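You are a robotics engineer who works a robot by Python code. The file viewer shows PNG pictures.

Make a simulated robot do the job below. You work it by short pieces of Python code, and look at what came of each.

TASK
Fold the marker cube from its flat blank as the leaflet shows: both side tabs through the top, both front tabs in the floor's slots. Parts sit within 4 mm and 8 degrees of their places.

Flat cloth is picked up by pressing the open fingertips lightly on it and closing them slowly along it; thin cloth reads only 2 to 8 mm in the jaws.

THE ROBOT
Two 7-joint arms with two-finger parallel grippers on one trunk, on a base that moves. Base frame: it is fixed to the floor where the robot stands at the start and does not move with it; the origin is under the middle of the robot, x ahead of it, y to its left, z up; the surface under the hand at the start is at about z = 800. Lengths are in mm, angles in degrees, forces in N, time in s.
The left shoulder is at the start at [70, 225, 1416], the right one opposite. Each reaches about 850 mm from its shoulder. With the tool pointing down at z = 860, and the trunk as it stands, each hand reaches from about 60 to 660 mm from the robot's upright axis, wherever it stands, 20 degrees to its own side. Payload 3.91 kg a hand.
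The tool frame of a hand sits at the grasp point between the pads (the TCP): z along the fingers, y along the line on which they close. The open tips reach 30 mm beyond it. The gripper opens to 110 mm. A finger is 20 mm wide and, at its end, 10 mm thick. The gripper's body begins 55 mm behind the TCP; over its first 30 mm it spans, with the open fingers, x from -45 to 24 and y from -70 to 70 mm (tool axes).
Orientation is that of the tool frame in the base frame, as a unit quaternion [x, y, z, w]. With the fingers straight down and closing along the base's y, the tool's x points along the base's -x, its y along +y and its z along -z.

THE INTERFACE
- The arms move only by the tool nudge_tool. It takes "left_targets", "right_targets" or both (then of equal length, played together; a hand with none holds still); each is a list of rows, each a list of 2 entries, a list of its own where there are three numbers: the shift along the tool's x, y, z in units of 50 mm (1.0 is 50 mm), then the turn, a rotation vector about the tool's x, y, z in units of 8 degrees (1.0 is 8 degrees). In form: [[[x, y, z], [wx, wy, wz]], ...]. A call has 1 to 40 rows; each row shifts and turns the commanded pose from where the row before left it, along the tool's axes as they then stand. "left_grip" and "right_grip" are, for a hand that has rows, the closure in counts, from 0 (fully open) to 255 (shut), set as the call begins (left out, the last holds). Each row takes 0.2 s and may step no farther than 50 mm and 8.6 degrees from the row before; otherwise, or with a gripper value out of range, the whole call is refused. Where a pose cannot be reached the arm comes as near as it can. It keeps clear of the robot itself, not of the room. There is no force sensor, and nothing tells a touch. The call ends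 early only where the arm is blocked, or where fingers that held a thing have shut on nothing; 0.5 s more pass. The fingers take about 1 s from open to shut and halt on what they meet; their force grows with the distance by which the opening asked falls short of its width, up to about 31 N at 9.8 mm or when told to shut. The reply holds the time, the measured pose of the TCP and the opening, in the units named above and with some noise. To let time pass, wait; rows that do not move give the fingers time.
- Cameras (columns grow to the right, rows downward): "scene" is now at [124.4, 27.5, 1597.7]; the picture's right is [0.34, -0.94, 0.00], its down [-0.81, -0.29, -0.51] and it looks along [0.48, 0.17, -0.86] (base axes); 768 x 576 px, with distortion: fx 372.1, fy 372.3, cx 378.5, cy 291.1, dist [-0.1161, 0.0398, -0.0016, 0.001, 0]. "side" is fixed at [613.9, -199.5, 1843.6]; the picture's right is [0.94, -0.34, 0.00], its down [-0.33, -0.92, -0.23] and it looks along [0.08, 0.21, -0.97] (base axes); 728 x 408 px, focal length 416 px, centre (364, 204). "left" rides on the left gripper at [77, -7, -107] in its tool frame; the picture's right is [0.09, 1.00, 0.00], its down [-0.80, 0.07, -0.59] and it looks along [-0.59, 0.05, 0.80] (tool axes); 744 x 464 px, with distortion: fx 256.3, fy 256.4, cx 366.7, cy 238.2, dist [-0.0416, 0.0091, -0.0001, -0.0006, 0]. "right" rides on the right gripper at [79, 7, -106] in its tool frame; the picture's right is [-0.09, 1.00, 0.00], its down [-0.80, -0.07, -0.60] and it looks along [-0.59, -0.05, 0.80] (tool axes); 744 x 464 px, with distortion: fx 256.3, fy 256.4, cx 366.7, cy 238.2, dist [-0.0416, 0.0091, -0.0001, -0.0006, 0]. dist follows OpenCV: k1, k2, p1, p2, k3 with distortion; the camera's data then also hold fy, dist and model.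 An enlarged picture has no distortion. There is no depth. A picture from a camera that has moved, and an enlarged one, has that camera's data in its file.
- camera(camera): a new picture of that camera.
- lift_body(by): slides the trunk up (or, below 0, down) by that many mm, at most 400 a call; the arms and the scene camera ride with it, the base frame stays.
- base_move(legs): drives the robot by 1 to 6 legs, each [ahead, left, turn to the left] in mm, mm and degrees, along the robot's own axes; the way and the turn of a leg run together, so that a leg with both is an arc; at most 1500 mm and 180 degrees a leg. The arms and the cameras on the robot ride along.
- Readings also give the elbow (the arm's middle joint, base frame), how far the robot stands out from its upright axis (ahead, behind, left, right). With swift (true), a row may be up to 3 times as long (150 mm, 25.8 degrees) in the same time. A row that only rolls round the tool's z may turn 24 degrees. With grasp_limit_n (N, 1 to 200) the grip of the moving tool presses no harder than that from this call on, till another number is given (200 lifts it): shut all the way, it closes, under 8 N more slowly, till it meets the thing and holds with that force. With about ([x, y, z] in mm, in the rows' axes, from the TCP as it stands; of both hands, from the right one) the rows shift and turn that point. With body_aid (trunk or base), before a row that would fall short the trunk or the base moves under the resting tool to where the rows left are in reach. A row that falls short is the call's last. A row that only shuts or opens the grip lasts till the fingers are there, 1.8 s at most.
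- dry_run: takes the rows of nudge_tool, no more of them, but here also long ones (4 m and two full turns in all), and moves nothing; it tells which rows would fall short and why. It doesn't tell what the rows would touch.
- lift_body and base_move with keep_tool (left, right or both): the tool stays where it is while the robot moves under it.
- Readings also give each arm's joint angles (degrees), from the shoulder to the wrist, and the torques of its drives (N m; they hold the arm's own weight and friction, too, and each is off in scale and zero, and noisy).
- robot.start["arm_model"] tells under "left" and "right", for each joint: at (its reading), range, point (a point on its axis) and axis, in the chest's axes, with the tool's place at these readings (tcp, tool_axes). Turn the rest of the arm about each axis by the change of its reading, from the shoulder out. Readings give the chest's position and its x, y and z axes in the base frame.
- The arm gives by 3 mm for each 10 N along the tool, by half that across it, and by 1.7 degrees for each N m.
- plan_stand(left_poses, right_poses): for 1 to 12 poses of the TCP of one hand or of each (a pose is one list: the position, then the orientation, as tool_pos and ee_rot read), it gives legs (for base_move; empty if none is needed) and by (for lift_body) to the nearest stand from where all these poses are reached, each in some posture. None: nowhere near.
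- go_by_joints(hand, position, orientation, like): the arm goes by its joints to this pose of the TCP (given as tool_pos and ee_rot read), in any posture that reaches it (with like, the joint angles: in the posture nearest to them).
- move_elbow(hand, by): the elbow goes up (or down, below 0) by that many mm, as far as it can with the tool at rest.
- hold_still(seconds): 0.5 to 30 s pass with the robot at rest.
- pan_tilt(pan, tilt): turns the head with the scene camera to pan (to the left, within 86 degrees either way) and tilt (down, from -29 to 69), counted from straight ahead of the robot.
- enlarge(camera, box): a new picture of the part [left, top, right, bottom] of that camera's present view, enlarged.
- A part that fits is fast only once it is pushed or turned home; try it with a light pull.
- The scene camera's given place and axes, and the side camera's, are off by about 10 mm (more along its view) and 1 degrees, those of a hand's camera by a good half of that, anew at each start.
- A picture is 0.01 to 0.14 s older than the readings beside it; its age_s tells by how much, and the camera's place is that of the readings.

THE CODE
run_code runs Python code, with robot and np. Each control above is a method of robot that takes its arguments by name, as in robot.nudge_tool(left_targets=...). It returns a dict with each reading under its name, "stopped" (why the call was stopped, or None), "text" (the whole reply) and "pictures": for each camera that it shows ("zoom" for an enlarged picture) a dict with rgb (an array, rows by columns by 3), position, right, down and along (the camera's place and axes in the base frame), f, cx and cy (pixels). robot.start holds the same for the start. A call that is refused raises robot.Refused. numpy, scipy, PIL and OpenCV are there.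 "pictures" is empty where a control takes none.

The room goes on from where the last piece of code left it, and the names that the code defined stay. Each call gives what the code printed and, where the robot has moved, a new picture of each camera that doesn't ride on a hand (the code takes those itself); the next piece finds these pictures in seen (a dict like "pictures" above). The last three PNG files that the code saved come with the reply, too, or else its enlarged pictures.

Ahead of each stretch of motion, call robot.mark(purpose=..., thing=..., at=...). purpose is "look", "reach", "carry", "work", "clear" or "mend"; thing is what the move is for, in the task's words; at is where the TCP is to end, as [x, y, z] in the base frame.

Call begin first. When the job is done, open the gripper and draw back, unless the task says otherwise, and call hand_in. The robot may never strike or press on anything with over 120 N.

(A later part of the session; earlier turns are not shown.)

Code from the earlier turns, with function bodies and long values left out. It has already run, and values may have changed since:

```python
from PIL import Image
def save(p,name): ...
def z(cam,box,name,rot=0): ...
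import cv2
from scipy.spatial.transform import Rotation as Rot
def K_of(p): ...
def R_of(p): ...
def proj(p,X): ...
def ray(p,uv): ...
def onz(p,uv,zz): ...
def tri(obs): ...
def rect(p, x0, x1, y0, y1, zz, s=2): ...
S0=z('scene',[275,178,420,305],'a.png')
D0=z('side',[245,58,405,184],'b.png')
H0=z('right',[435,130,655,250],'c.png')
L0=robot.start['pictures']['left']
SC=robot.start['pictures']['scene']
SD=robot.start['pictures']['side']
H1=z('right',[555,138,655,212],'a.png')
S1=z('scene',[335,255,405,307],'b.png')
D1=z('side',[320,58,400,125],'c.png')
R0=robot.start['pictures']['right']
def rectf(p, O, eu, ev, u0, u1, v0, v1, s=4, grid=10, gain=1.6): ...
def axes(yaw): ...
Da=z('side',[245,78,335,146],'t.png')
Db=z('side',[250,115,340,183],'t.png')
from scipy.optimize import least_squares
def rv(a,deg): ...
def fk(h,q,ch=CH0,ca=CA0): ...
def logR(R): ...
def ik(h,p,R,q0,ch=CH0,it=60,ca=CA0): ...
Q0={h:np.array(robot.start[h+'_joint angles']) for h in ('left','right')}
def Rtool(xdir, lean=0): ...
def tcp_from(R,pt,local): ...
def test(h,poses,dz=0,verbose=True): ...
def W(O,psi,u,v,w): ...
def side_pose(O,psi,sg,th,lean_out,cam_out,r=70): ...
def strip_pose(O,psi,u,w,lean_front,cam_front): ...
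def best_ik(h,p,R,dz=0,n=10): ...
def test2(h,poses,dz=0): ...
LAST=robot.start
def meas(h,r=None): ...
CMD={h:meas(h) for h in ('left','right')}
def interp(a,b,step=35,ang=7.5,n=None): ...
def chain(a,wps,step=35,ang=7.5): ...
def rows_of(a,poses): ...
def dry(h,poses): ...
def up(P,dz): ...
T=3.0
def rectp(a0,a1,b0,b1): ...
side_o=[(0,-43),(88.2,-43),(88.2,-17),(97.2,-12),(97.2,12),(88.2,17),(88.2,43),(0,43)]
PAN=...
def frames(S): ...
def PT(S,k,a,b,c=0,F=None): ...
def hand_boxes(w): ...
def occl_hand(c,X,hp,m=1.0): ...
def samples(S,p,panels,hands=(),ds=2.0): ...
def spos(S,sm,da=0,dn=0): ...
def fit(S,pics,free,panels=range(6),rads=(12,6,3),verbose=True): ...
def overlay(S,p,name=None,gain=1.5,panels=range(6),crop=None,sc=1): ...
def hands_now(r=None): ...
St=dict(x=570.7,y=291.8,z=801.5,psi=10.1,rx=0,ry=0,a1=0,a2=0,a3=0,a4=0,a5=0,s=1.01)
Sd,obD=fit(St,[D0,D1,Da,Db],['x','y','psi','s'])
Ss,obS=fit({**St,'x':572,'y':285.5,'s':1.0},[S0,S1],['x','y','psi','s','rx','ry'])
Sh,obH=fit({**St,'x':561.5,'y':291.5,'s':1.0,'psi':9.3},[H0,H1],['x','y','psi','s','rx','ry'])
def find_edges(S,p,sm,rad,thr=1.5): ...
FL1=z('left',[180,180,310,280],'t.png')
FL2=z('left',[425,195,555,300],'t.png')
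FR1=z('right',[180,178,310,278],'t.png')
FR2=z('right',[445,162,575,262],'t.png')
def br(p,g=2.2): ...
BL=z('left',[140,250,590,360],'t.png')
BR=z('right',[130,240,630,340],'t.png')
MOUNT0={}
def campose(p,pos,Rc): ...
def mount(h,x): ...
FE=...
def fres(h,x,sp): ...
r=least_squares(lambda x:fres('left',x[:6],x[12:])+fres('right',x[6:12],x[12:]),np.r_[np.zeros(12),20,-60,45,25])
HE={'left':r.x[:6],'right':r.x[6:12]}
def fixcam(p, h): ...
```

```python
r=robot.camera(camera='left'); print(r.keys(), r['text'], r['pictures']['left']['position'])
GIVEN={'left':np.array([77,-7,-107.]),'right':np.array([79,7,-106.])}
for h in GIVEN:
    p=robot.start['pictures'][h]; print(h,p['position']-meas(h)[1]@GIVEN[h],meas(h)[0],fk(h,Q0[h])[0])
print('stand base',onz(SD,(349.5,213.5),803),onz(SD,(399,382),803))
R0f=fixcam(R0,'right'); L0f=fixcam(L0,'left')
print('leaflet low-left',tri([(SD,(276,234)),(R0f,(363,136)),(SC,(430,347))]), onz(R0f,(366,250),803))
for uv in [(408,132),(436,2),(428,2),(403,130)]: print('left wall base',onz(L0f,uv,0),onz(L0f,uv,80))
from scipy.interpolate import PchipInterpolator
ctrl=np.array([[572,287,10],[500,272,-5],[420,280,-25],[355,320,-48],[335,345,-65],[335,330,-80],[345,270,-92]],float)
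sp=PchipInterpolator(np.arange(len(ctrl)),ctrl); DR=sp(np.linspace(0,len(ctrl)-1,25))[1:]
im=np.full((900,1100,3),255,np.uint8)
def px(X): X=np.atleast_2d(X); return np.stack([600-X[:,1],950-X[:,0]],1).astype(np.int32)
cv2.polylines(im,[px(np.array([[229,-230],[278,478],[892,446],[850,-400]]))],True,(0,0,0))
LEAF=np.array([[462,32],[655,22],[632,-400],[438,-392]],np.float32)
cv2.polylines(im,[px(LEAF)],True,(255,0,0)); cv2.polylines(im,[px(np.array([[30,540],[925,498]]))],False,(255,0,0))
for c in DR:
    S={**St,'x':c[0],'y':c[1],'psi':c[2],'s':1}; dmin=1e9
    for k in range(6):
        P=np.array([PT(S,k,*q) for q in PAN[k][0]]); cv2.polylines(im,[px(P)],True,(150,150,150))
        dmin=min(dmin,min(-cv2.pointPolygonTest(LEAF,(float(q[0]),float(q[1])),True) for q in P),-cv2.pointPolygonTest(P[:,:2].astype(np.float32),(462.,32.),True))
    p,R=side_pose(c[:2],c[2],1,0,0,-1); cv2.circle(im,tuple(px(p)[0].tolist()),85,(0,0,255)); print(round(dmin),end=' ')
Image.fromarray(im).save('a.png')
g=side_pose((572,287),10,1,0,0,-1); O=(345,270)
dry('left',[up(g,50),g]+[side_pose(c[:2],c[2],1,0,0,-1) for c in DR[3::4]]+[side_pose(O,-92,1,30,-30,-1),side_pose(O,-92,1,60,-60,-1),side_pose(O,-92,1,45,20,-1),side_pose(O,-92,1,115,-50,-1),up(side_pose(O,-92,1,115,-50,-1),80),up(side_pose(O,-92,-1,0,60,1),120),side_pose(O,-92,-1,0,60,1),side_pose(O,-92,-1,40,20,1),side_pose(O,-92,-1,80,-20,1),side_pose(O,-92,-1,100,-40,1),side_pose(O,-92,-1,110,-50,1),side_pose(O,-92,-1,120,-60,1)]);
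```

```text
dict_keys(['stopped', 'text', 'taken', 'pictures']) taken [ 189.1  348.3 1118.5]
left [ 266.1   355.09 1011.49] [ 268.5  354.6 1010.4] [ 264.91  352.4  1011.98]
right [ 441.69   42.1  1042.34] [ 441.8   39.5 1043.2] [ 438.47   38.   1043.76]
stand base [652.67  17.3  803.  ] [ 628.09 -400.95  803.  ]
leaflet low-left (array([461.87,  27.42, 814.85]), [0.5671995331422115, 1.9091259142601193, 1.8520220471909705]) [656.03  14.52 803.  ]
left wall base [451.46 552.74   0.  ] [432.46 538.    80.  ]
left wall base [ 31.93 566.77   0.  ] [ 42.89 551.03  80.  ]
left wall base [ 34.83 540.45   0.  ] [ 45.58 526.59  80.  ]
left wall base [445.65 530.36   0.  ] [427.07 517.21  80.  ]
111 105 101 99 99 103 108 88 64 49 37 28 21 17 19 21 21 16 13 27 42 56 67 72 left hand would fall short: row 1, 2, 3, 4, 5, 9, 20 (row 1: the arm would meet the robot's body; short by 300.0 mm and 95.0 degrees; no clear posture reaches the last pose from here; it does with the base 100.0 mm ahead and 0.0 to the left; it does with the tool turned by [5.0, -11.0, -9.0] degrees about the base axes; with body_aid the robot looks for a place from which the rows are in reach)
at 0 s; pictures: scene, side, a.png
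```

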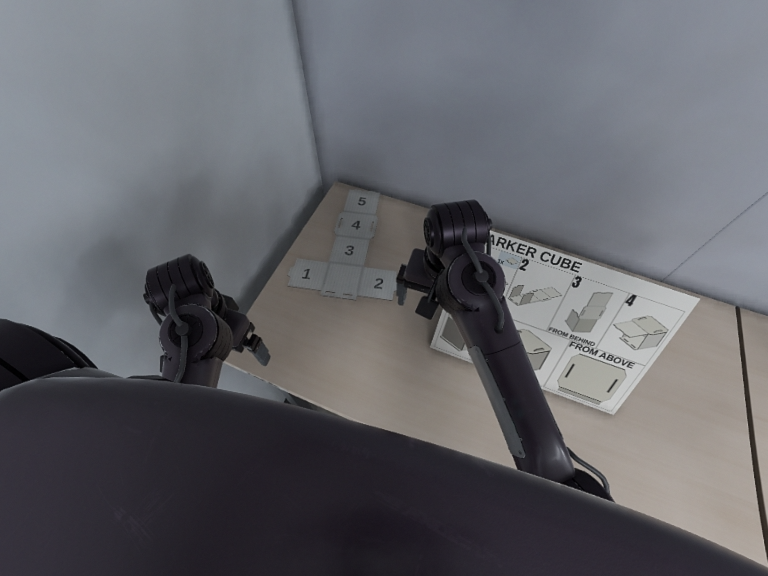

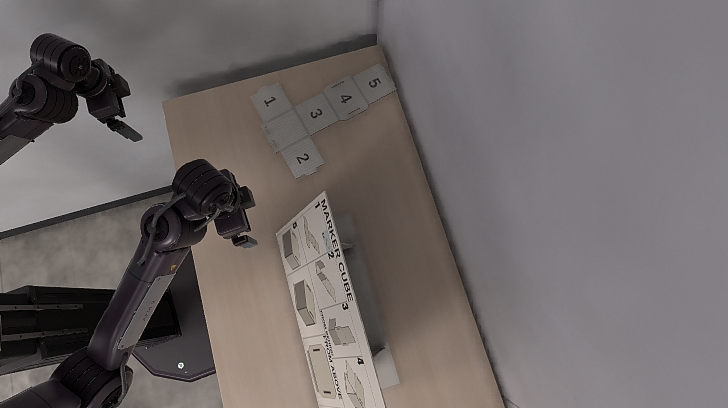

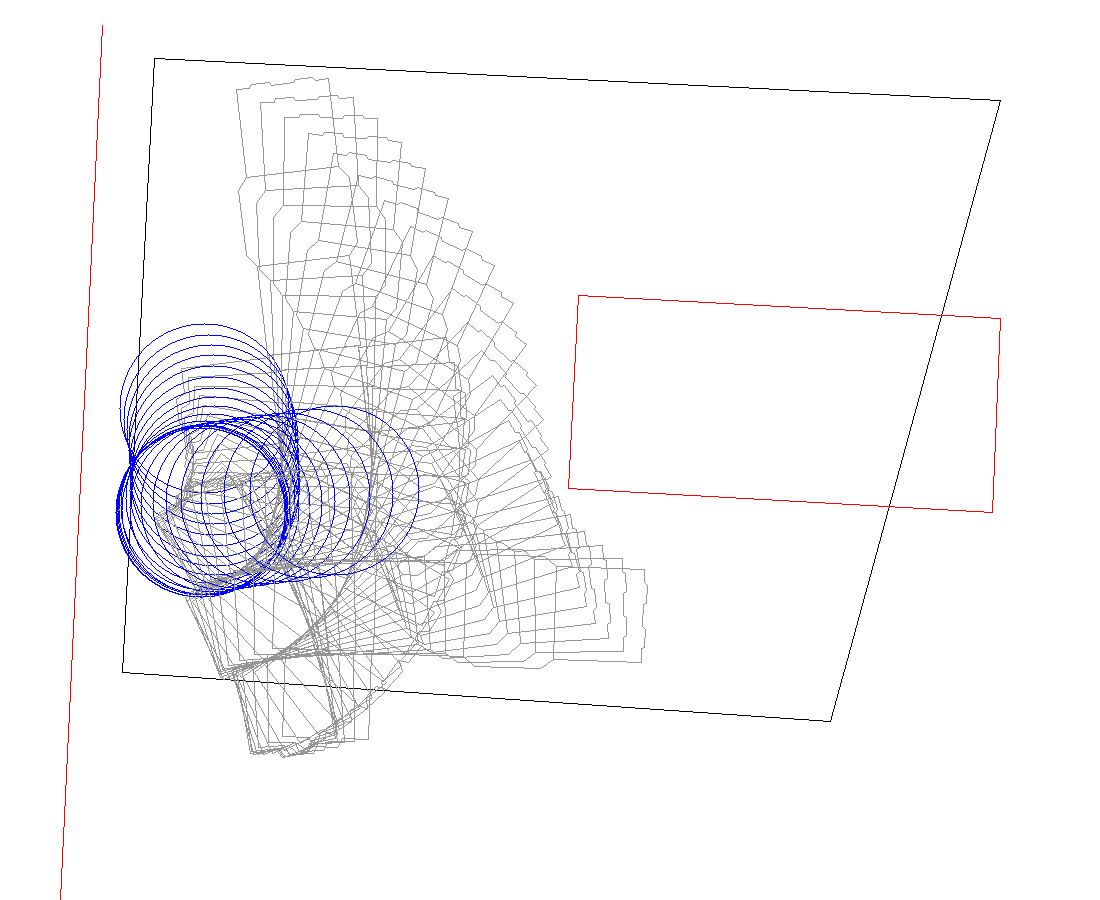

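```python
for h in GIVEN:
    HE[h]=HE[h].copy(); HE[h][:3]+=MOUNT0[h][0]-GIVEN[h]; U,_,V=np.linalg.svd(MOUNT0[h][1]); MOUNT0[h]=(GIVEN[h],U@V)
    CMD[h]=fixcam(robot.start['pictures'][h],h)['tool']; print(HE[h],CMD[h][0])
ctrl=np.array([[572,287,10],[490,272,-5],[405,283,-25],[342,322,-47],[325,352,-66],[330,345,-82],[350,280,-93]],float)
sp=PchipInterpolator(np.arange(len(ctrl)),ctrl); DR=sp(np.linspace(0,len(ctrl)-1,25))[1:]
g=side_pose((572,287),10,1,0,0,-1); O=(350,280); ps=-93
mid=(np.array([370,370,945.]),CMD['left'][1])
A1=[mid,up(g,50),g]+[side_pose(c[:2],c[2],1,0,0,-1) for c in DR[3::4]]
dry('left',A1)
A2=A1+[side_pose(O,ps,1,30,-30,-1),side_pose(O,ps,1,60,-60,-1)]
dry('left',A2)
A3=A2+[side_pose(O,ps,1,45,10,-1),side_pose(O,ps,1,115,-60,-1),up(side_pose(O,ps,1,115,-60,-1),80),up(side_pose(O,ps,-1,0,60,1),120),side_pose(O,ps,-1,0,60,1),side_pose(O,ps,-1,40,20,1),side_pose(O,ps,-1,80,-20,1),side_pose(O,ps,-1,100,-40,1),side_pose(O,ps,-1,110,-50,1),side_pose(O,ps,-1,120,-60,1)]
dry('left',A3)
test('left',[(str(i+1),*p) for i,p in enumerate(A3)]);
```

```text
[ 6.14 -1.55 -2.99 -0.41 -0.53 -0.7 ] [ 266.1   355.09 1011.49]
[-8.73 -1.89 -1.05  0.51 -0.21  0.1 ] [ 441.69   42.1  1042.34]
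every row is in reach
left hand would fall short: row 10 (row 10: the arm would meet the robot's body; short by 5.0 mm and 4.0 degrees; another posture of the arm reaches the last pose; with body_aid the robot looks for a place from which the rows are in reach)
left hand would fall short: row 10, 21 (row 10: the arm would meet the robot's body; short by 5.0 mm and 4.0 degrees; no clear posture reaches the last pose from here; it does with the base 100.0 mm ahead and 0.0 to the left; it does with the tool turned by [5.0, -11.0, -9.0] degrees about the base axes; with body_aid the robot looks for a place from which the rows are in reach)
1          [ -8.   1.  17. 104.  30. -97. -46.] err 0.0 0.0 margin 18 elbow [  45.  235. 1116.] j5 [ 318.  317. 1126.] j6 [ 370.  370. 1135.]
2          [ 37.   3.  27.  39.  42. -70.  37.] err 0.0 0.0 margin 26 elbow [ 265.  250. 1189.] j5 [ 521.  337. 1096.] j6 [ 552.  400. 1070.]
3          [ 37.   9.  23.  27.  17. -64.  62.] err 0.0 0.0 margin 25 elbow [ 263.  277. 1192.] j5 [ 499.  359. 1053.] j6 [ 552.  400. 1020.]
4          [ 20.   5.  21.  54.  10. -73.  54.] err 0.0 0.0 margin 28 elbow [ 188.  256. 1141.] j5 [ 439.  349. 1042.] j6 [ 500.  387. 1020.]
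5          [  9.   5.  22.  66.  -5. -76.  47.] err 0.0 0.0 margin 28 elbow [ 134.  258. 1124.] j5 [ 384.  365. 1038.] j6 [ 454.  387. 1020.]
6          [  4.   8.  24.  70. -22. -76.  40.] err 0.0 0.0 margin 31 elbow [ 109.  273. 1122.] j5 [ 354.  396. 1038.] j6 [ 426.  400. 1020.]
7          [  5.  12.  22.  67. -34. -74.  34.] err 0.0 0.0 margin 35 elbow [ 114.  292. 1126.] j5 [ 359.  411. 1041.] j6 [ 430.  399. 1020.]
8          [  6.  13.  14.  67. -39. -72.  30.] err 0.0 0.0 margin 36 elbow [ 121.  297. 1128.] j5 [ 378.  387. 1043.] j6 [ 444.  361. 1020.]
9          [  9.  11.   1.  67. -38. -73.  31.] err 0.0 0.0 margin 34 elbow [ 135.  283. 1128.] j5 [ 406.  314. 1042.] j6 [ 465.  274. 1020.]
10         [-15.  26. -10.  94. -16. -42.  35.] err 0.0 0.0 margin 49 elbow [  18.  354. 1150.] j5 [ 284.  312. 1053.] j6 [ 346.  280. 1026.]
11         [-29.  30. -19.  94.  16.  -3.  28.] err 0.0 0.0 margin 37 elbow [ -41.  370. 1177.] j5 [ 173.  291. 1005.] j6 [240. 286. 971.]
12         [ 12.   3.  14.  71. -50. -94.  32.] err 0.0 0.0 margin 21 elbow [ 150.  246. 1127.] j5 [ 422.  316. 1072.] j6 [ 483.  273. 1066.]
13         [-41.  27. -12.  99.  14.   3.  23.] err 0.0 0.0 margin 25 elbow [ -95.  355. 1200.] j5 [ 112.  291. 1014.] j6 [175. 289. 974.]
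14         [-48.  43. -16. 116.  26.  -8.  31.] err 0.0 0.0 margin 18 elbow [ -85.  425. 1253.] j5 [ 107.  298. 1082.] j6 [ 175.  289. 1054.]
15         [-43.  61. -54. 110.  63.  -0.  41.] err 0.0 0.0 margin 21 elbow [ -33.  478. 1290.] j5 [ -20.  300. 1067.] j6 [  45.  296. 1030.]
16         [-34.  41. -51.  80.  53.  10.  47.] err 0.0 0.0 margin 31 elbow [ -52.  409. 1212.] j5 [-15. 289. 955.] j6 [ 45. 296. 910.]
17         [-23.  71. -47. 116.   2. -39.  73.] err 0.0 0.0 margin 28 elbow [  38.  503. 1307.] j5 [ 146.  336. 1101.] j6 [ 176.  289. 1052.]
18         [  61.   52. -105.   93.  -69.   -7.  127.] err 0.0 0.0 margin 15 elbow [ 241.  450. 1315.] j5 [ 399.  285. 1144.] j6 [ 368.  279. 1076.]
19         [  72.   26. -131.   63.  -72.   30.  122.] err 0.0 0.0 margin 12 elbow [ 329.  341. 1319.] j5 [ 483.  241. 1100.] j6 [ 458.  274. 1037.]
20         [  65.    5. -147.   33.  -78.   64.  108.] err 58.7 9.4 margin 0 elbow [ 334.  239. 1273.] j5 [ 515.  185. 1059.] j6 [ 502.  243. 1013.]
21         [  78.    0. -147.   48.  -37.   89.  138.] err 251.9 36.6 margin 0 elbow [ 359.  215. 1336.] j5 [ 525.  108. 1129.] j6 [ 550.  123. 1060.]
at 0 s; pictures: scene, side
```

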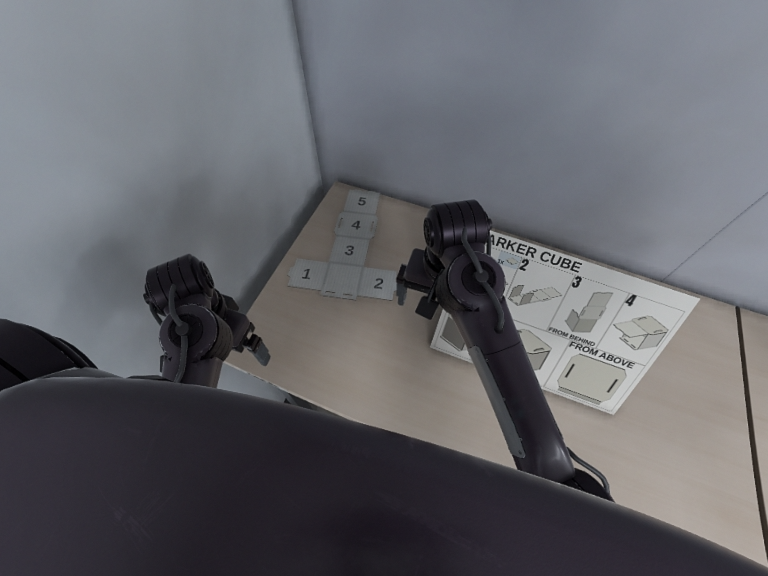

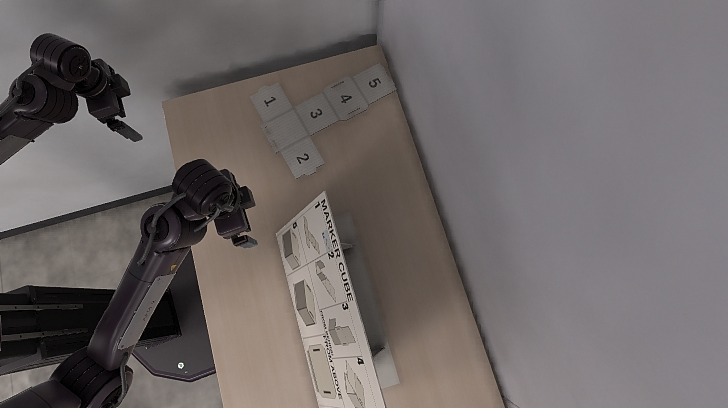

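```python
LOG=[]
def toolcam(h):
    p=fixcam(robot.camera(camera=h)['pictures'][h],h); return p
def go(left=None,right=None,**kw):
    global LAST
    a={}; P={'left':left,'right':right}
    for h,ps_ in P.items():
        if ps_ is not None: a[h+'_targets']=rows_of(CMD[h],ps_)
    r=robot.nudge_tool(**a,**kw); LAST=r
    print('t',r['clock'],'stopped',r['stopped'])
    if r['stopped'] or 'short' in r['text']: print(r['text'])
    for h,ps_ in P.items():
        if ps_ is not None:
            CMD[h]=ps_[-1]; m=meas(h); c=toolcam(h)['tool']; LOG.append((h,CMD[h],m,c,r))
            print(h,'cmd',CMD[h][0],'read-cmd',m[0]-CMD[h][0],'cam-cmd',c[0]-CMD[h][0],'rot',np.degrees(logR(c[1]@CMD[h][1].T)),'w',r[h+'_width'])
            print('   q',r[h+'_joint angles'],'tq',r[h+'_joint torques'],'elbow',r[h+'_elbow'],'chest',r['chest position'])
    return r
def smooth(t): t=np.clip(t,0,1); return t*t*(3-2*t)
def bez(P,t):
    P=[np.asarray(p,float) for p in P]
    while len(P)>1: P=[a+(b-a)*t for a,b in zip(P,P[1:])]
    return P[0]
def curve(a,b,via=(),n=15,r0=0,r1=1,ease=.6):
    w=logR(a[1].T@b[1]); out=[]
    for k in range(1,n+1):
        t=k/n; s=ease*smooth(t)+(1-ease)*t; tr=np.clip((t-r0)/(r1-r0),0,1); tr=.4*smooth(tr)+.6*tr
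        out.append((bez([a[0],*via,b[0]],s),a[1]@Rot.from_rotvec(w*tr).as_matrix()))
    return out
def lim(h,poses):
    R=rows_of(CMD[h],poses); print('rows',len(R),'max step',max(np.linalg.norm(r[0]) for r in R)*50,'max turn',max(np.linalg.norm(r[1]) for r in R)*8)
g=side_pose((572.5,287),10,1,0,0,-1,r=75)
path=curve(CMD['left'],up(g,45),via=[[420,370,985],[548,402,930]],n=22,r0=.25); lim('left',path)
r=dry('left',path)
if 'every row' in r['text']:
    robot.mark(purpose='reach',thing='side 1 of the flat blank',at=g[0].tolist())
    r=go(left=path); print(r['text']); print(r['pictures'].keys())
    p=toolcam('left'); save(p,'a.png')
```

```text
rows 22 max step 22.669865354603495 max turn 7.264939352727531
left hand would fall short: row 7, 8, 9, 10, 11, 12, 13, 14, 15, 16, 17, 18, 19, 20, 21, 22 (row 7: the arm would meet the robot's body; short by 23.0 mm and 4.0 degrees; another posture of the arm reaches the last pose; with body_aid the robot looks for a place from which the rows are in reach)
at 0 s; pictures: scene, side
```

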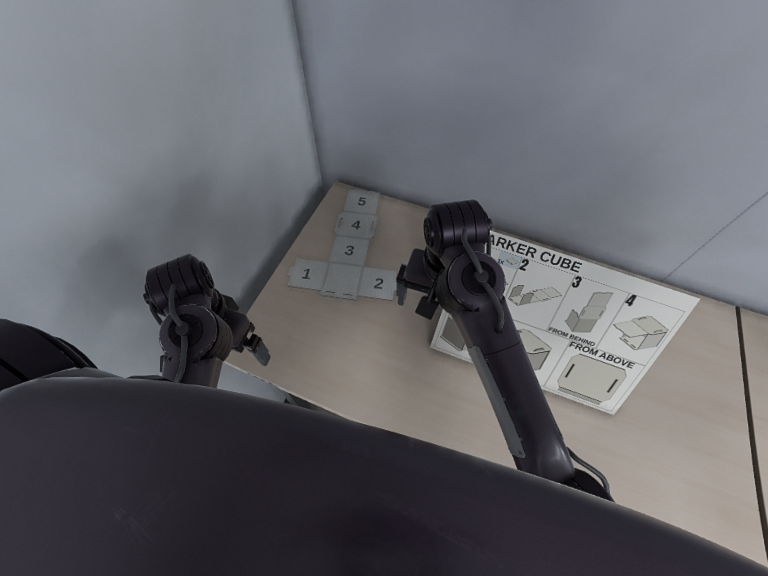

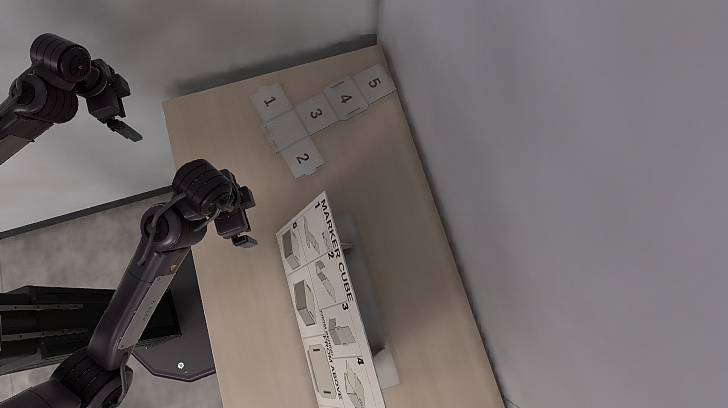

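```python
for r0,n in ((.38,22),(.45,24),(.5,26)):
    path=curve(CMD['left'],up(g,45),via=[[400,370,915],[548,402,910]],n=n,r0=r0,ease=.3); lim('left',path)
    if max(np.linalg.norm(r[1]) for r in rows_of(CMD['left'],path))*8>8.5: 
        path=curve(CMD['left'],up(g,45),via=[[400,370,915],[548,402,910]],n=n+3,r0=r0,ease=.3); lim('left',path)
    r=dry('left',path)
    if 'every row' in r['text']:
        robot.mark(purpose='reach',thing='side 1 of the flat blank',at=g[0].tolist())
        r=go(left=path); print(r['text']); print(r['pictures'].keys())
        p=toolcam('left'); save(p,'a.png'); break
```

```text
rows 22 max step 20.94770343112323 max turn 8.780092782567987
rows 25 max step 18.431712156488047 max turn 7.73254038970726
every row is in reach
t 6.0 stopped None
left cmd [551.66 405.18 875.  ] read-cmd [ 0.94 -3.48 -0.1 ] cam-cmd [-0.43 -2.55  1.58] rot [0.17 0.16 0.  ] w 110.0
   q [40.6, 1.9, 33.1, 36.2, 49.6, -63.9, 26.0] tq [16.55, 2.27, -3.22, 6.33, -0.1, -0.09, -0.08] elbow [277.2, 244.8, 1200.0] chest [5.9, 2.3, 1415.9]
clock: 6.0
left_tool_pos: [552.6, 401.7, 874.9]
left_ee_rot: [0.765, -0.644, -0.002, -0.001]
left_width: 110.0
left_joint angles: [40.6, 1.9, 33.1, 36.2, 49.6, -63.9, 26.0]
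left_joint torques: [16.55, 2.27, -3.22, 6.33, -0.1, -0.09, -0.08]
left_elbow: [277.2, 244.8, 1200.0]
right_tool_pos: [441.7, 39.8, 1042.8]
right_ee_rot: [0.0, 1.0, 0.0, -0.001]
right_width: 110.0
right_joint angles: [15.3, -7.8, -38.2, 92.3, 10.2, -109.4, 29.2]
right_joint torques: [14.16, -8.07, 1.4, 6.19, 0.06, -0.01, 0.03]
right_elbow: [161.0, -173.1, 1136.3]
left joints allow a turn about the tool's z of: [360.0, -230.0]
trunk travel left (down, up): [-911.0, 29.0]
robot x, y, heading: [1.7, 0.2, -0.2]
stands out: [623.0, 265.0, 450.0, 285.0]
chest position: [5.9, 2.3, 1415.9]
chest axes: [[1.0, 0.0, -0.0041], [0.0, 1.0, -0.0014], [0.0041, 0.0014, 1.0]]
head pan, tilt: [19.8, 59.2]
dict_keys([])
at 6 s; pictures: scene, side, a.png
```

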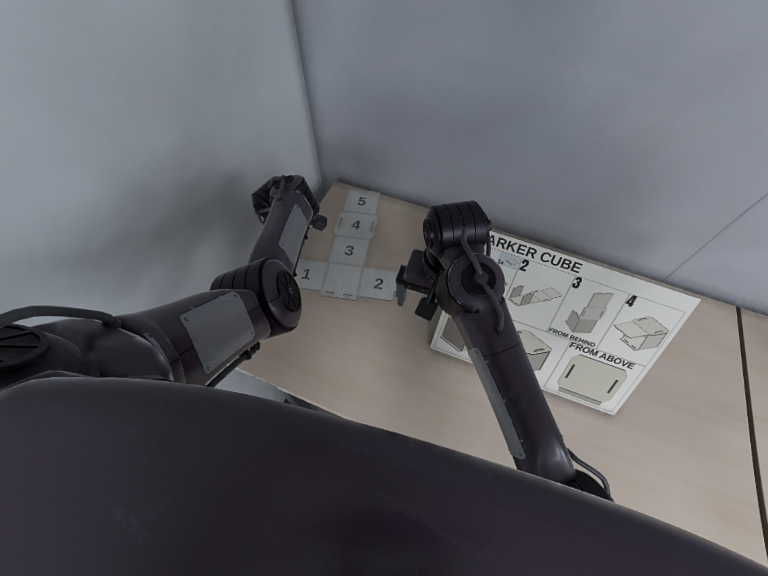

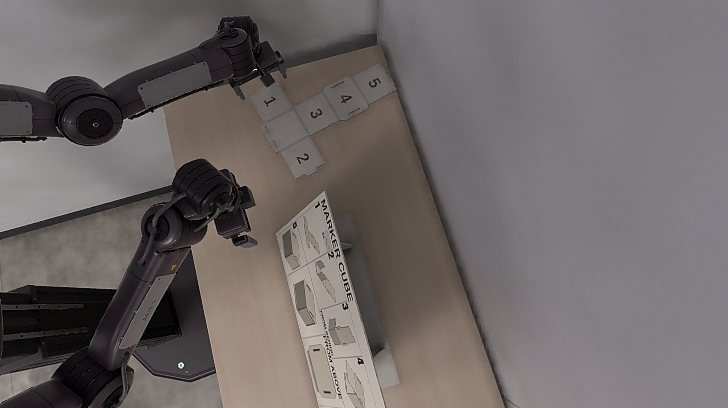

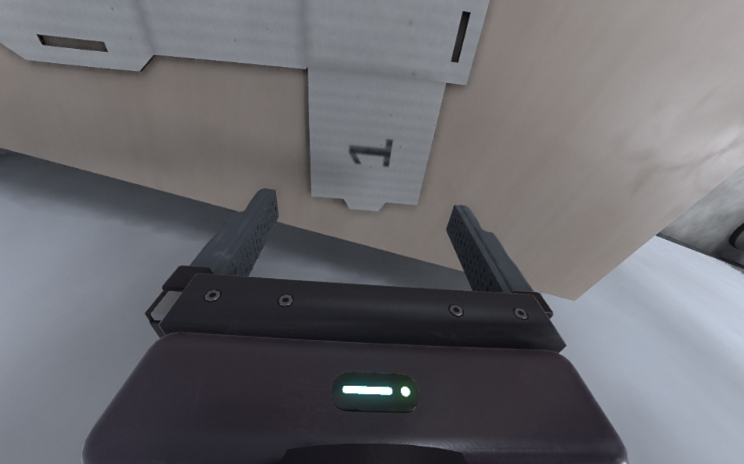

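```python
def shot(cam,box=None):
    p=robot.camera(camera=cam)['pictures'][cam] if box is None else robot.enlarge(camera=cam,box=[int(b) for b in box])['pictures']['zoom']
    hs=hands_now()
    if cam in('left','right'):
        p=fixcam(p,cam); i=0 if cam=='left' else 1; hs[i]=(*p['tool'],hs[i][2])
    p['hands']=hs; p['cam']=cam; return p
P1=[shot('left',[280,0,520,150]),shot('left',[270,90,480,220]),shot('left',[0,0,320,200])]
Sx={**St,'x':572.5,'y':287,'s':1}
pf=shot('left'); Sx,_=fit(Sx,[pf],['x','y','z','psi'])
Sx,_=fit(Sx,P1,['x','y','z','psi'])
Sy,_=fit(Sx,P1,['x','y','z','psi','rx','ry'])
overlay(Sy,P1[0],'a.png');overlay(Sy,P1[1],'b.png');overlay(Sy,P1[2],'c.png')
print(P1[0]['tool'][0], toolcam('right')['tool'][0])
print(fk('left',LAST['left_joint angles'],np.array(LAST['chest position']),np.array(LAST['chest axes']).T)[0])
```

```text
{'x': 570.07, 'y': 288.15, 'z': 800.55, 'psi': 10.01, 'rx': 0, 'ry': 0, 'a1': 0, 'a2': 0, 'a3': 0, 'a4': 0, 'a5': 0, 's': 1} n 303 med 0.11
{'x': 570.16, 'y': 288.09, 'z': 800.81, 'psi': 10.03, 'rx': 0, 'ry': 0, 'a1': 0, 'a2': 0, 'a3': 0, 'a4': 0, 'a5': 0, 's': 1} n 393 med 0.23
{'x': 570.22, 'y': 288.07, 'z': 800.3, 'psi': 10.06, 'rx': 0.34, 'ry': 0.23, 'a1': 0, 'a2': 0, 'a3': 0, 'a4': 0, 'a5': 0, 's': 1} n 394 med 0.12
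[551.23 402.63 876.58] [ 441.56   42.29 1041.96]
[550.77 402.62 877.27]
at 6 s; pictures: a.png, b.png, c.png
```

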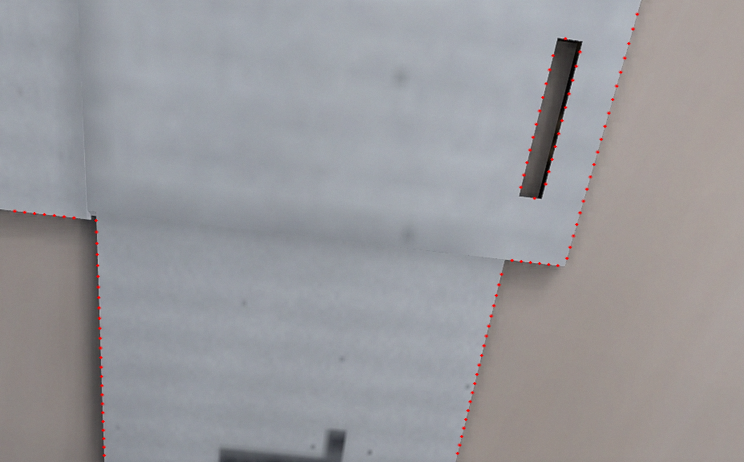

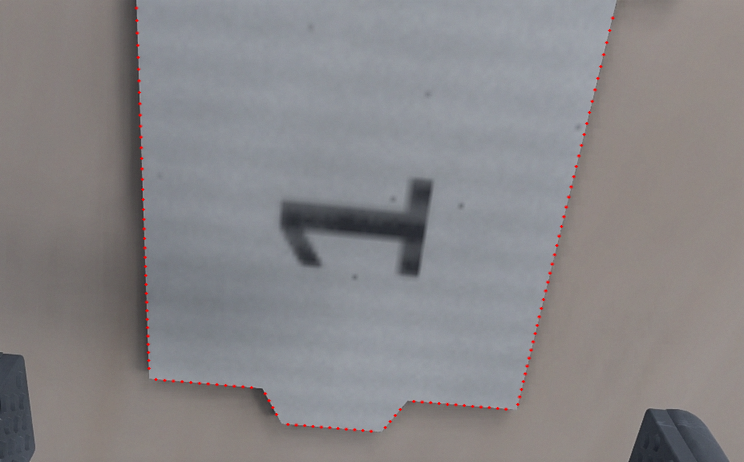

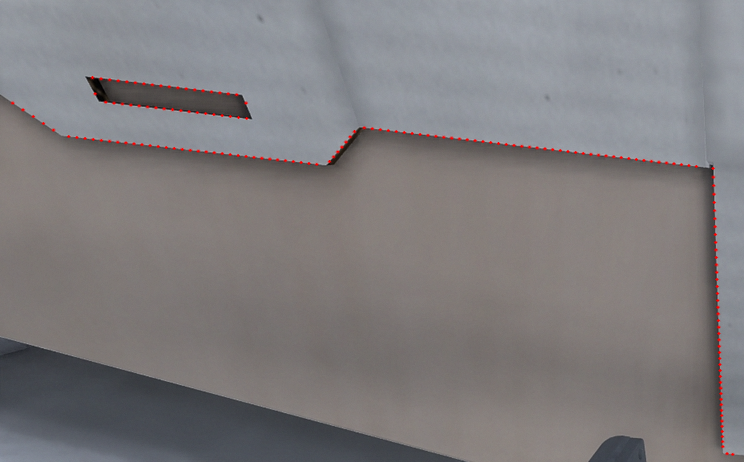

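```python
def sync(h): CMD[h]=toolcam(h)['tool']
sync('left')
g=up(side_pose((570.2,288.1),10.03,1,0,0,-1,r=75),1.5)
r=go(left=curve(CMD['left'],g,n=5),left_grip=30)
P2=[shot('left',[250,0,520,150]),shot('left',[250,110,500,265]),shot('left',[0,0,320,200])]
Sx2,_=fit(Sx,P2,['x','y','z','psi']); Sy2,_=fit(Sx2,P2,['x','y','z','psi','rx','ry'])
fit(Sy2,P1+P2,['x','y','z','psi','rx','ry','s'])
overlay(Sy2,P2[1],'a.png');
```

```text
t 7.6 stopped None
left cmd [549.3  406.27 831.5 ] read-cmd [ 0.8  -0.07 -1.  ] cam-cmd [ 2.18 -1.64 -0.54] rot [ 0.21 -0.04 -0.09] w 96.9
   q [43.7, 6.3, 36.7, 21.0, 37.2, -54.7, 36.3] tq [15.9, 2.57, -2.36, 6.12, -0.09, -0.07, -0.08] elbow [289.2, 270.5, 1212.6] chest [5.9, 2.3, 1415.9]
{'x': 572.11, 'y': 286.77, 'z': 799.75, 'psi': 9.91, 'rx': 0, 'ry': 0, 'a1': 0, 'a2': 0, 'a3': 0, 'a4': 0, 'a5': 0, 's': 1} n 298 med 0.24
{'x': 572.17, 'y': 286.78, 'z': 799.17, 'psi': 9.95, 'rx': 0.36, 'ry': 0.24, 'a1': 0, 'a2': 0, 'a3': 0, 'a4': 0, 'a5': 0, 's': 1} n 305 med 0.14
{'x': 572.06, 'y': 280.54, 'z': 775.01, 'psi': 10.27, 'rx': -0.26, 'ry': -0.29, 'a1': 0, 'a2': 0, 'a3': 0, 'a4': 0, 'a5': 0, 's': 1.181} n 502 med 0.58
at 8 s; pictures: scene, side, a.png
```

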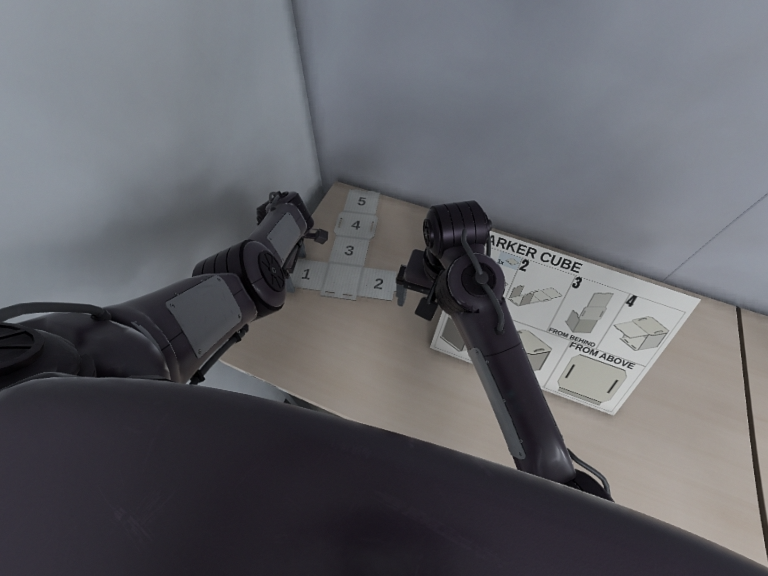

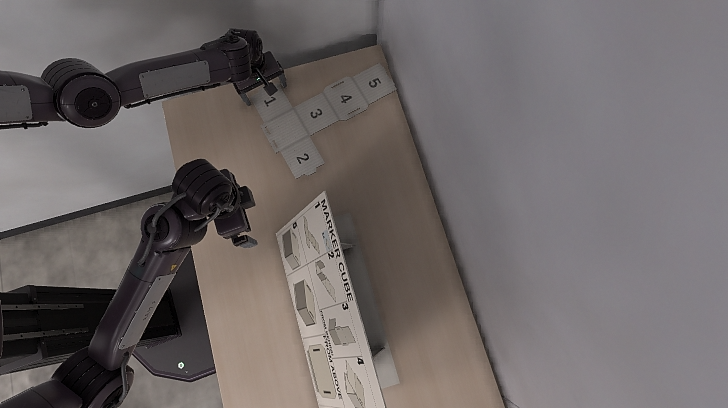

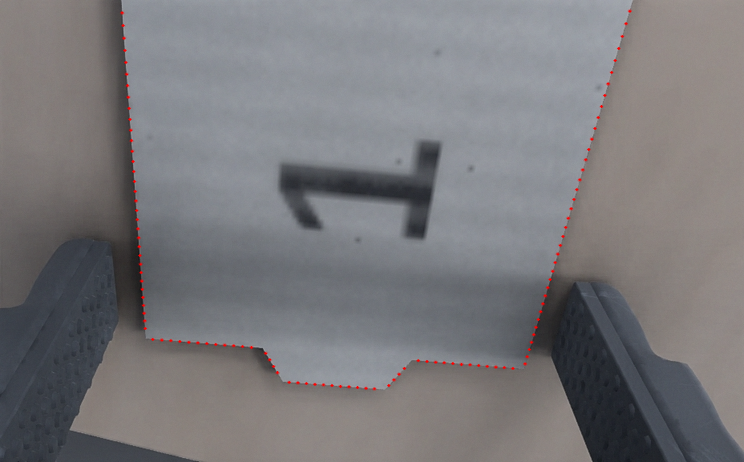

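```python
def retool(p,pose):
    m=mount(p['cam'],HE[p['cam']]); tp,tR=pose; q=campose(p,tp+tR@m[0],m[1]@tR.T); q['tool']=pose
    hs=list(p['hands']); i=0 if p['cam']=='left' else 1; hs[i]=(tp,tR,hs[i][2]); q['hands']=hs; return q
def cshot(cam,box=None):
    p=shot(cam,box); p['hands']=[(*CMD[h],LAST[h+'_width']) for h in ('left','right')]
    return retool(p,(CMD[cam][0],p['tool'][1])) if cam in CMD else p
P2c=[retool(p,(CMD['left'][0],p['tool'][1])) for p in P2]
S2,_=fit(Sx,P2c,['x','y','z','psi','rx','ry'])
def rel(S,h,k,a,b,pose=None):
    p,R=pose or CMD[h]; return R.T@(PT(S,k,a,b)-p)
print(rel(S2,'left',1,75,43,P2c[0]['tool']),rel(S2,'left',1,75,-43,P2c[0]['tool']))
r=go(left=interp(CMD['left'],up(CMD['left'],-3.5),n=2))
P3=[cshot('left',b) for b in ([250,0,520,150],[250,110,500,265],[0,0,320,200])]
S3,_=fit(S2,P3,['x','y','z','psi','rx','ry'])
print(rel(S3,'left',1,75,43,P3[0]['tool']),rel(S3,'left',1,75,-43,P3[0]['tool']))
overlay(S3,P3[1],'a.png');
```

```text
{'x': 569.99, 'y': 288.41, 'z': 799.71, 'psi': 9.95, 'rx': 0.36, 'ry': 0.25, 'a1': 0, 'a2': 0, 'a3': 0, 'a4': 0, 'a5': 0, 's': 1} n 305 med 0.14
[-0.23 43.02 30.8 ] [ -0.24 -42.98  31.29]
t 8.4 stopped None
left cmd [549.3  406.27 828.  ] read-cmd [ 1.3  -0.17  2.4 ] cam-cmd [ 2.51 -0.83  3.32] rot [ 0.11 -0.06 -0.08] w 96.8
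   q [44.7, 7.3, 36.3, 18.5, 35.7, -54.2, 37.9] tq [11.99, 3.97, -2.28, 3.89, 0.09, 0.56, -0.08] elbow [291.2, 273.8, 1216.0] chest [3.4, 0.1, 1416.1]
{'x': 569.83, 'y': 288.57, 'z': 796.32, 'psi': 10.02, 'rx': 0.35, 'ry': 0.16, 'a1': 0, 'a2': 0, 'a3': 0, 'a4': 0, 'a5': 0, 's': 1} n 307 med 0.13
[-0.41 43.3  30.76] [ -0.53 -42.7   31.12]
at 8 s; pictures: scene, side, a.png
```

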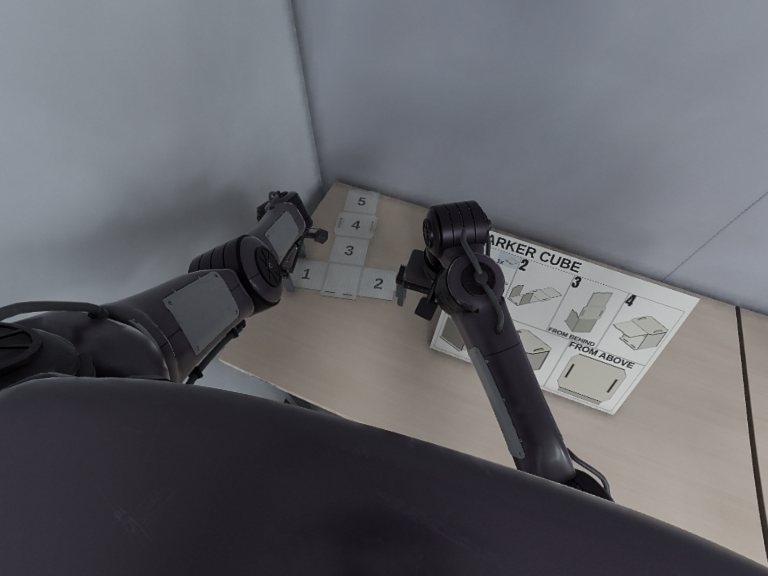

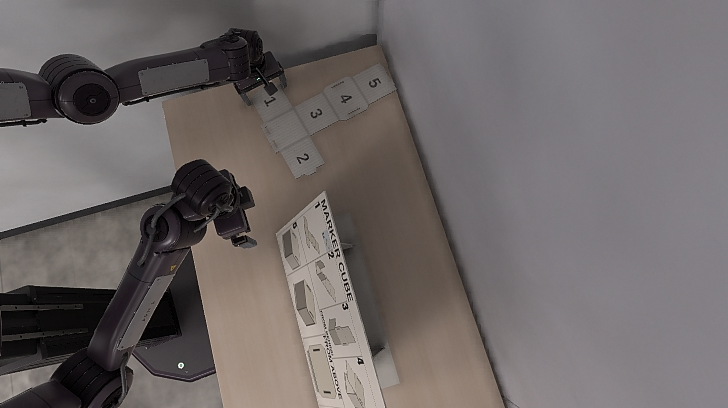

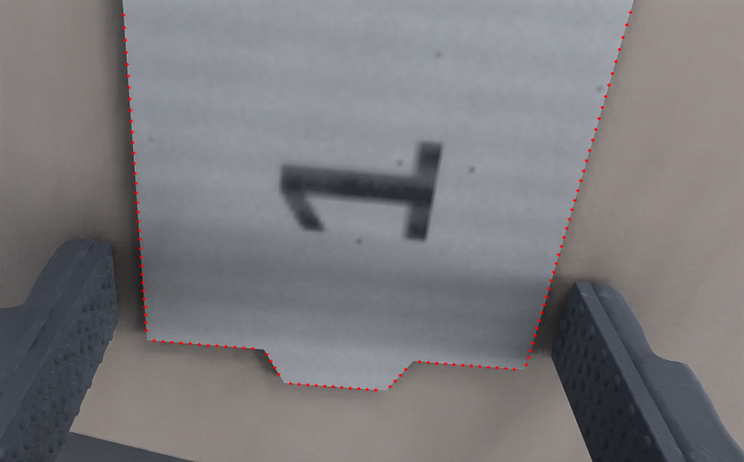

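```python
a=up(CMD['left'],3.3)
r=go(left=[a]*5,left_grip=255,grasp_limit_n=10)
P4=[cshot('left',b) for b in ([250,0,520,150],[250,110,500,265],[0,0,320,200])]
S4,_=fit(S2,P4,['x','y','z','psi','rx','ry'])
print(rel(S4,'left',1,75,43,P4[0]['tool']),rel(S4,'left',1,75,-43,P4[0]['tool']))
overlay(S4,P4[1],'a.png');
Image.fromarray(np.hstack([br(shot('left',[240,165,364,242])),br(shot('left',[380,180,504,257]))])).save('b.png')
Image.fromarray(br(shot('right',[570,120,694,215]))).save('c.png')
```

```text
t 9.8 stopped None
left cmd [549.3  406.27 831.3 ] read-cmd [ 2.2   1.23 -1.5 ] cam-cmd [ 1.37  0.13 -0.86] rot [-0.05  0.03  0.29] w 85.2
   q [44.4, 7.0, 36.6, 19.4, 36.3, -54.5, 37.3] tq [14.89, 2.56, -2.07, 5.53, 0.15, -0.05, -0.12] elbow [287.7, 273.2, 1216.1] chest [6.1, 1.8, 1416.5]
{'x': 571.22, 'y': 287.59, 'z': 799.74, 'psi': 10.41, 'rx': 0.31, 'ry': 0.28, 'a1': 0, 'a2': 0, 'a3': 0, 'a4': 0, 'a5': 0, 's': 1} n 274 med 0.12
[ 0.73 42.87 30.72] [  0.59 -43.13  31.09]
at 10 s; pictures: scene, side, a.png, b.png, c.png
```

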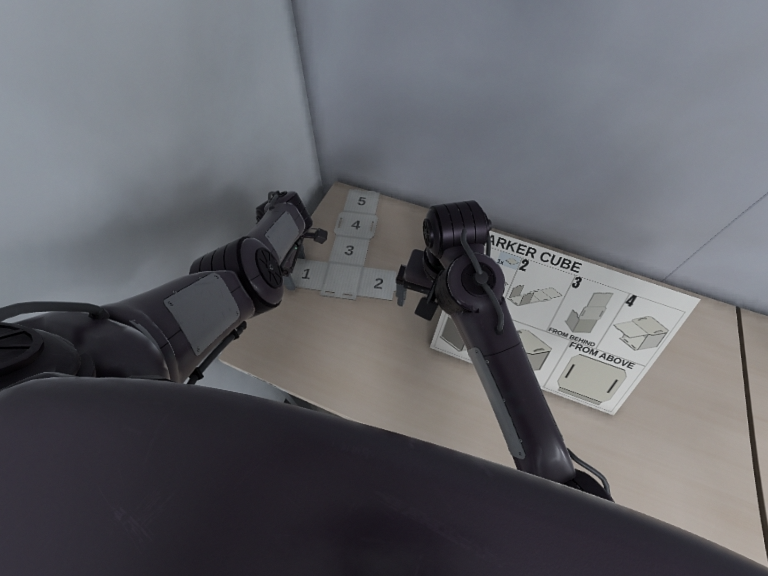

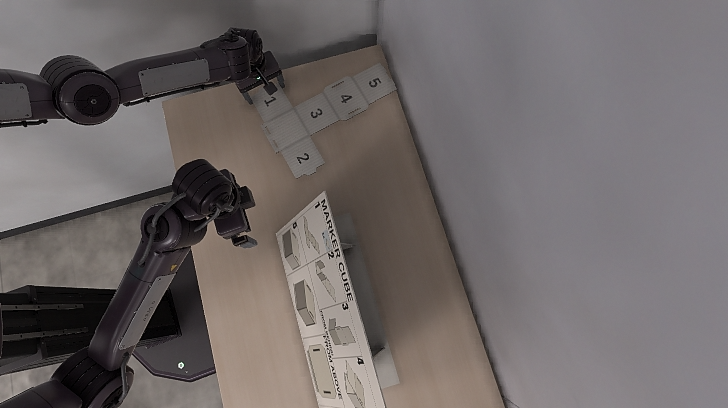

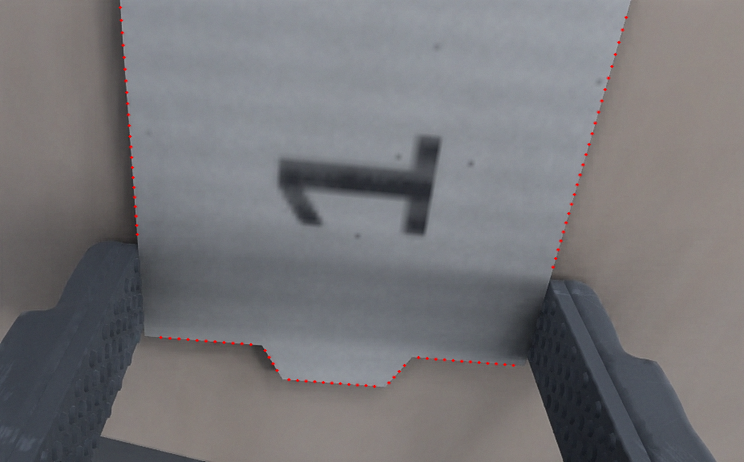

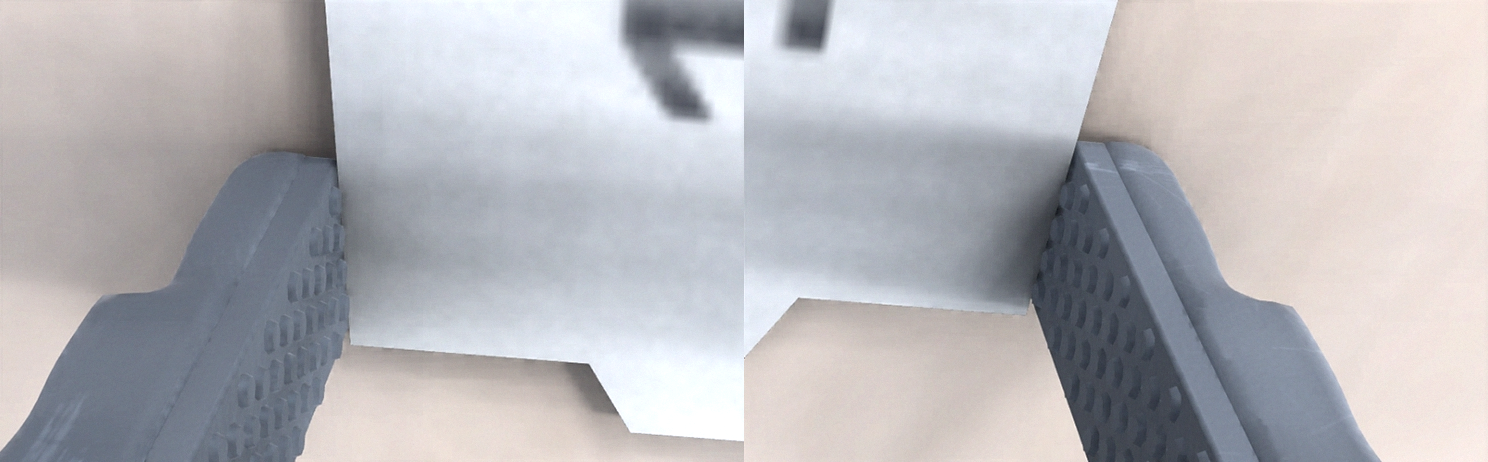

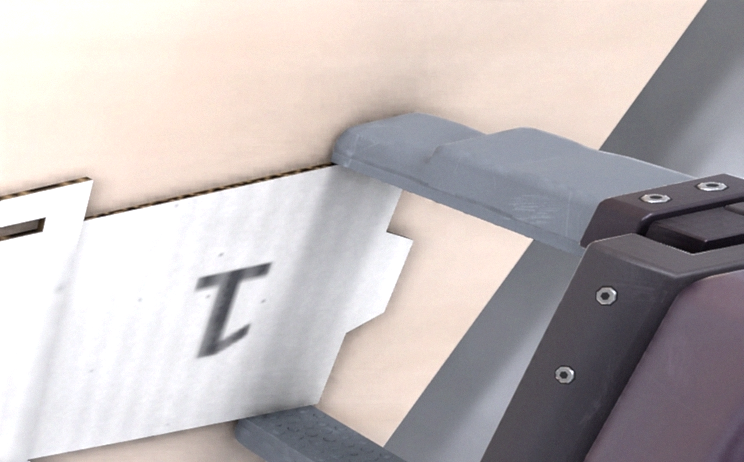

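```python
def recal(e):
    for h in FE:
        FE[h]['pts']=[(p,uv,(X[0],np.sign(X[1])*(55+e),X[2])) for p,uv,X in FE[h]['pts']]
        FE[h]['lines']=[(p,uv,(X[0],np.sign(X[1])*(55+e))) for p,uv,X in FE[h]['lines']]
    r=least_squares(lambda x:fres('left',x[:6],x[12:])+fres('right',x[6:12],x[12:]),np.r_[np.zeros(12),20,-60,45,25])
    HE['left'],HE['right']=r.x[:6],r.x[6:12]; print(r.x)
recal(0.85)
P4=[retool(p,p['tool']) for p in P4]
S4,_=fit({**S4,'z':802,'y':286.5},P4,['x','y','z','psi','rx','ry'])
print(rel(S4,'left',1,75,43,P4[0]['tool']),rel(S4,'left',1,75,-43,P4[0]['tool']))
fit(S4,[cshot('right',[435,130,655,250])],['x','y','z','psi','rx','ry'])
ZT=802.8
SB={**S4,'z':ZT,'rx':0,'ry':0,'psi':10.03}
def grip_of(S,k,pose):
    o,R=frames(S)[k]; return k,R.T@(pose[0]-o),R.T@pose[1]
def pose_of(S,G):
    o,R=frames(S)[G[0]]; return o+R@G[1],R@G[2]
SB['x'],SB['y']=(CMD['left'][0]-120.5*axes(10.03)[1])[:2]
G1=grip_of(SB,1,CMD['left']); print(G1)
ctrl=np.array([[SB['x'],SB['y'],10.03],[490,272,-5],[405,283,-25],[342,322,-47],[325,352,-66],[330,345,-82],[355,295,-93]],float)
sp=PchipInterpolator(np.arange(len(ctrl)),ctrl); tt=np.linspace(0,1,27)[1:]; DR=sp(6*(.5*tt+.5*smooth(tt)))
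states=[{**SB,'x':c[0],'y':c[1],'psi':c[2],'z':ZT+min(1,t*6)*.8,'a1':min(1,t*5)*4} for c,t in zip(DR,tt)]
path=[pose_of(s,G1) for s in states]; lim('left',path)
dry('left',path+[pose_of({**states[-1],'a1':a},G1) for a in (10,20,30,40,50,60,65)]);
```

```text
[  7.23  -1.69  -5.2   -0.41  -0.47  -0.7   -7.83  -1.81  -3.21   0.51  -0.14   0.1   20.27 -61.23  48.93  26.89]
{'x': 571.59, 'y': 286.38, 'z': 801.99, 'psi': 10.42, 'rx': 0.25, 'ry': 0.28, 'a1': 0, 'a2': 0, 'a3': 0, 'a4': 0, 'a5': 0, 's': 1} n 275 med 0.12
[ 1.99 42.73 28.6 ] [  1.84 -43.26  28.97]
{'x': 573.43, 'y': 288.93, 'z': 800.67, 'psi': 9.57, 'rx': -0.15, 'ry': -0.26, 'a1': 0, 'a2': 0, 'a3': 0, 'a4': 0, 'a5': 0, 's': 1} n 287 med 0.12
(1, array([75.5, -0. , 28.5]), array([[-1.,  0., -0.],
       [-0.,  1.,  0.],
       [-0., -0., -1.]]))
rows 26 max step 15.40509260689005 max turn 6.446199342111716
every row is in reach
at 10 s; pictures: scene, side, 075_zoom.png
```

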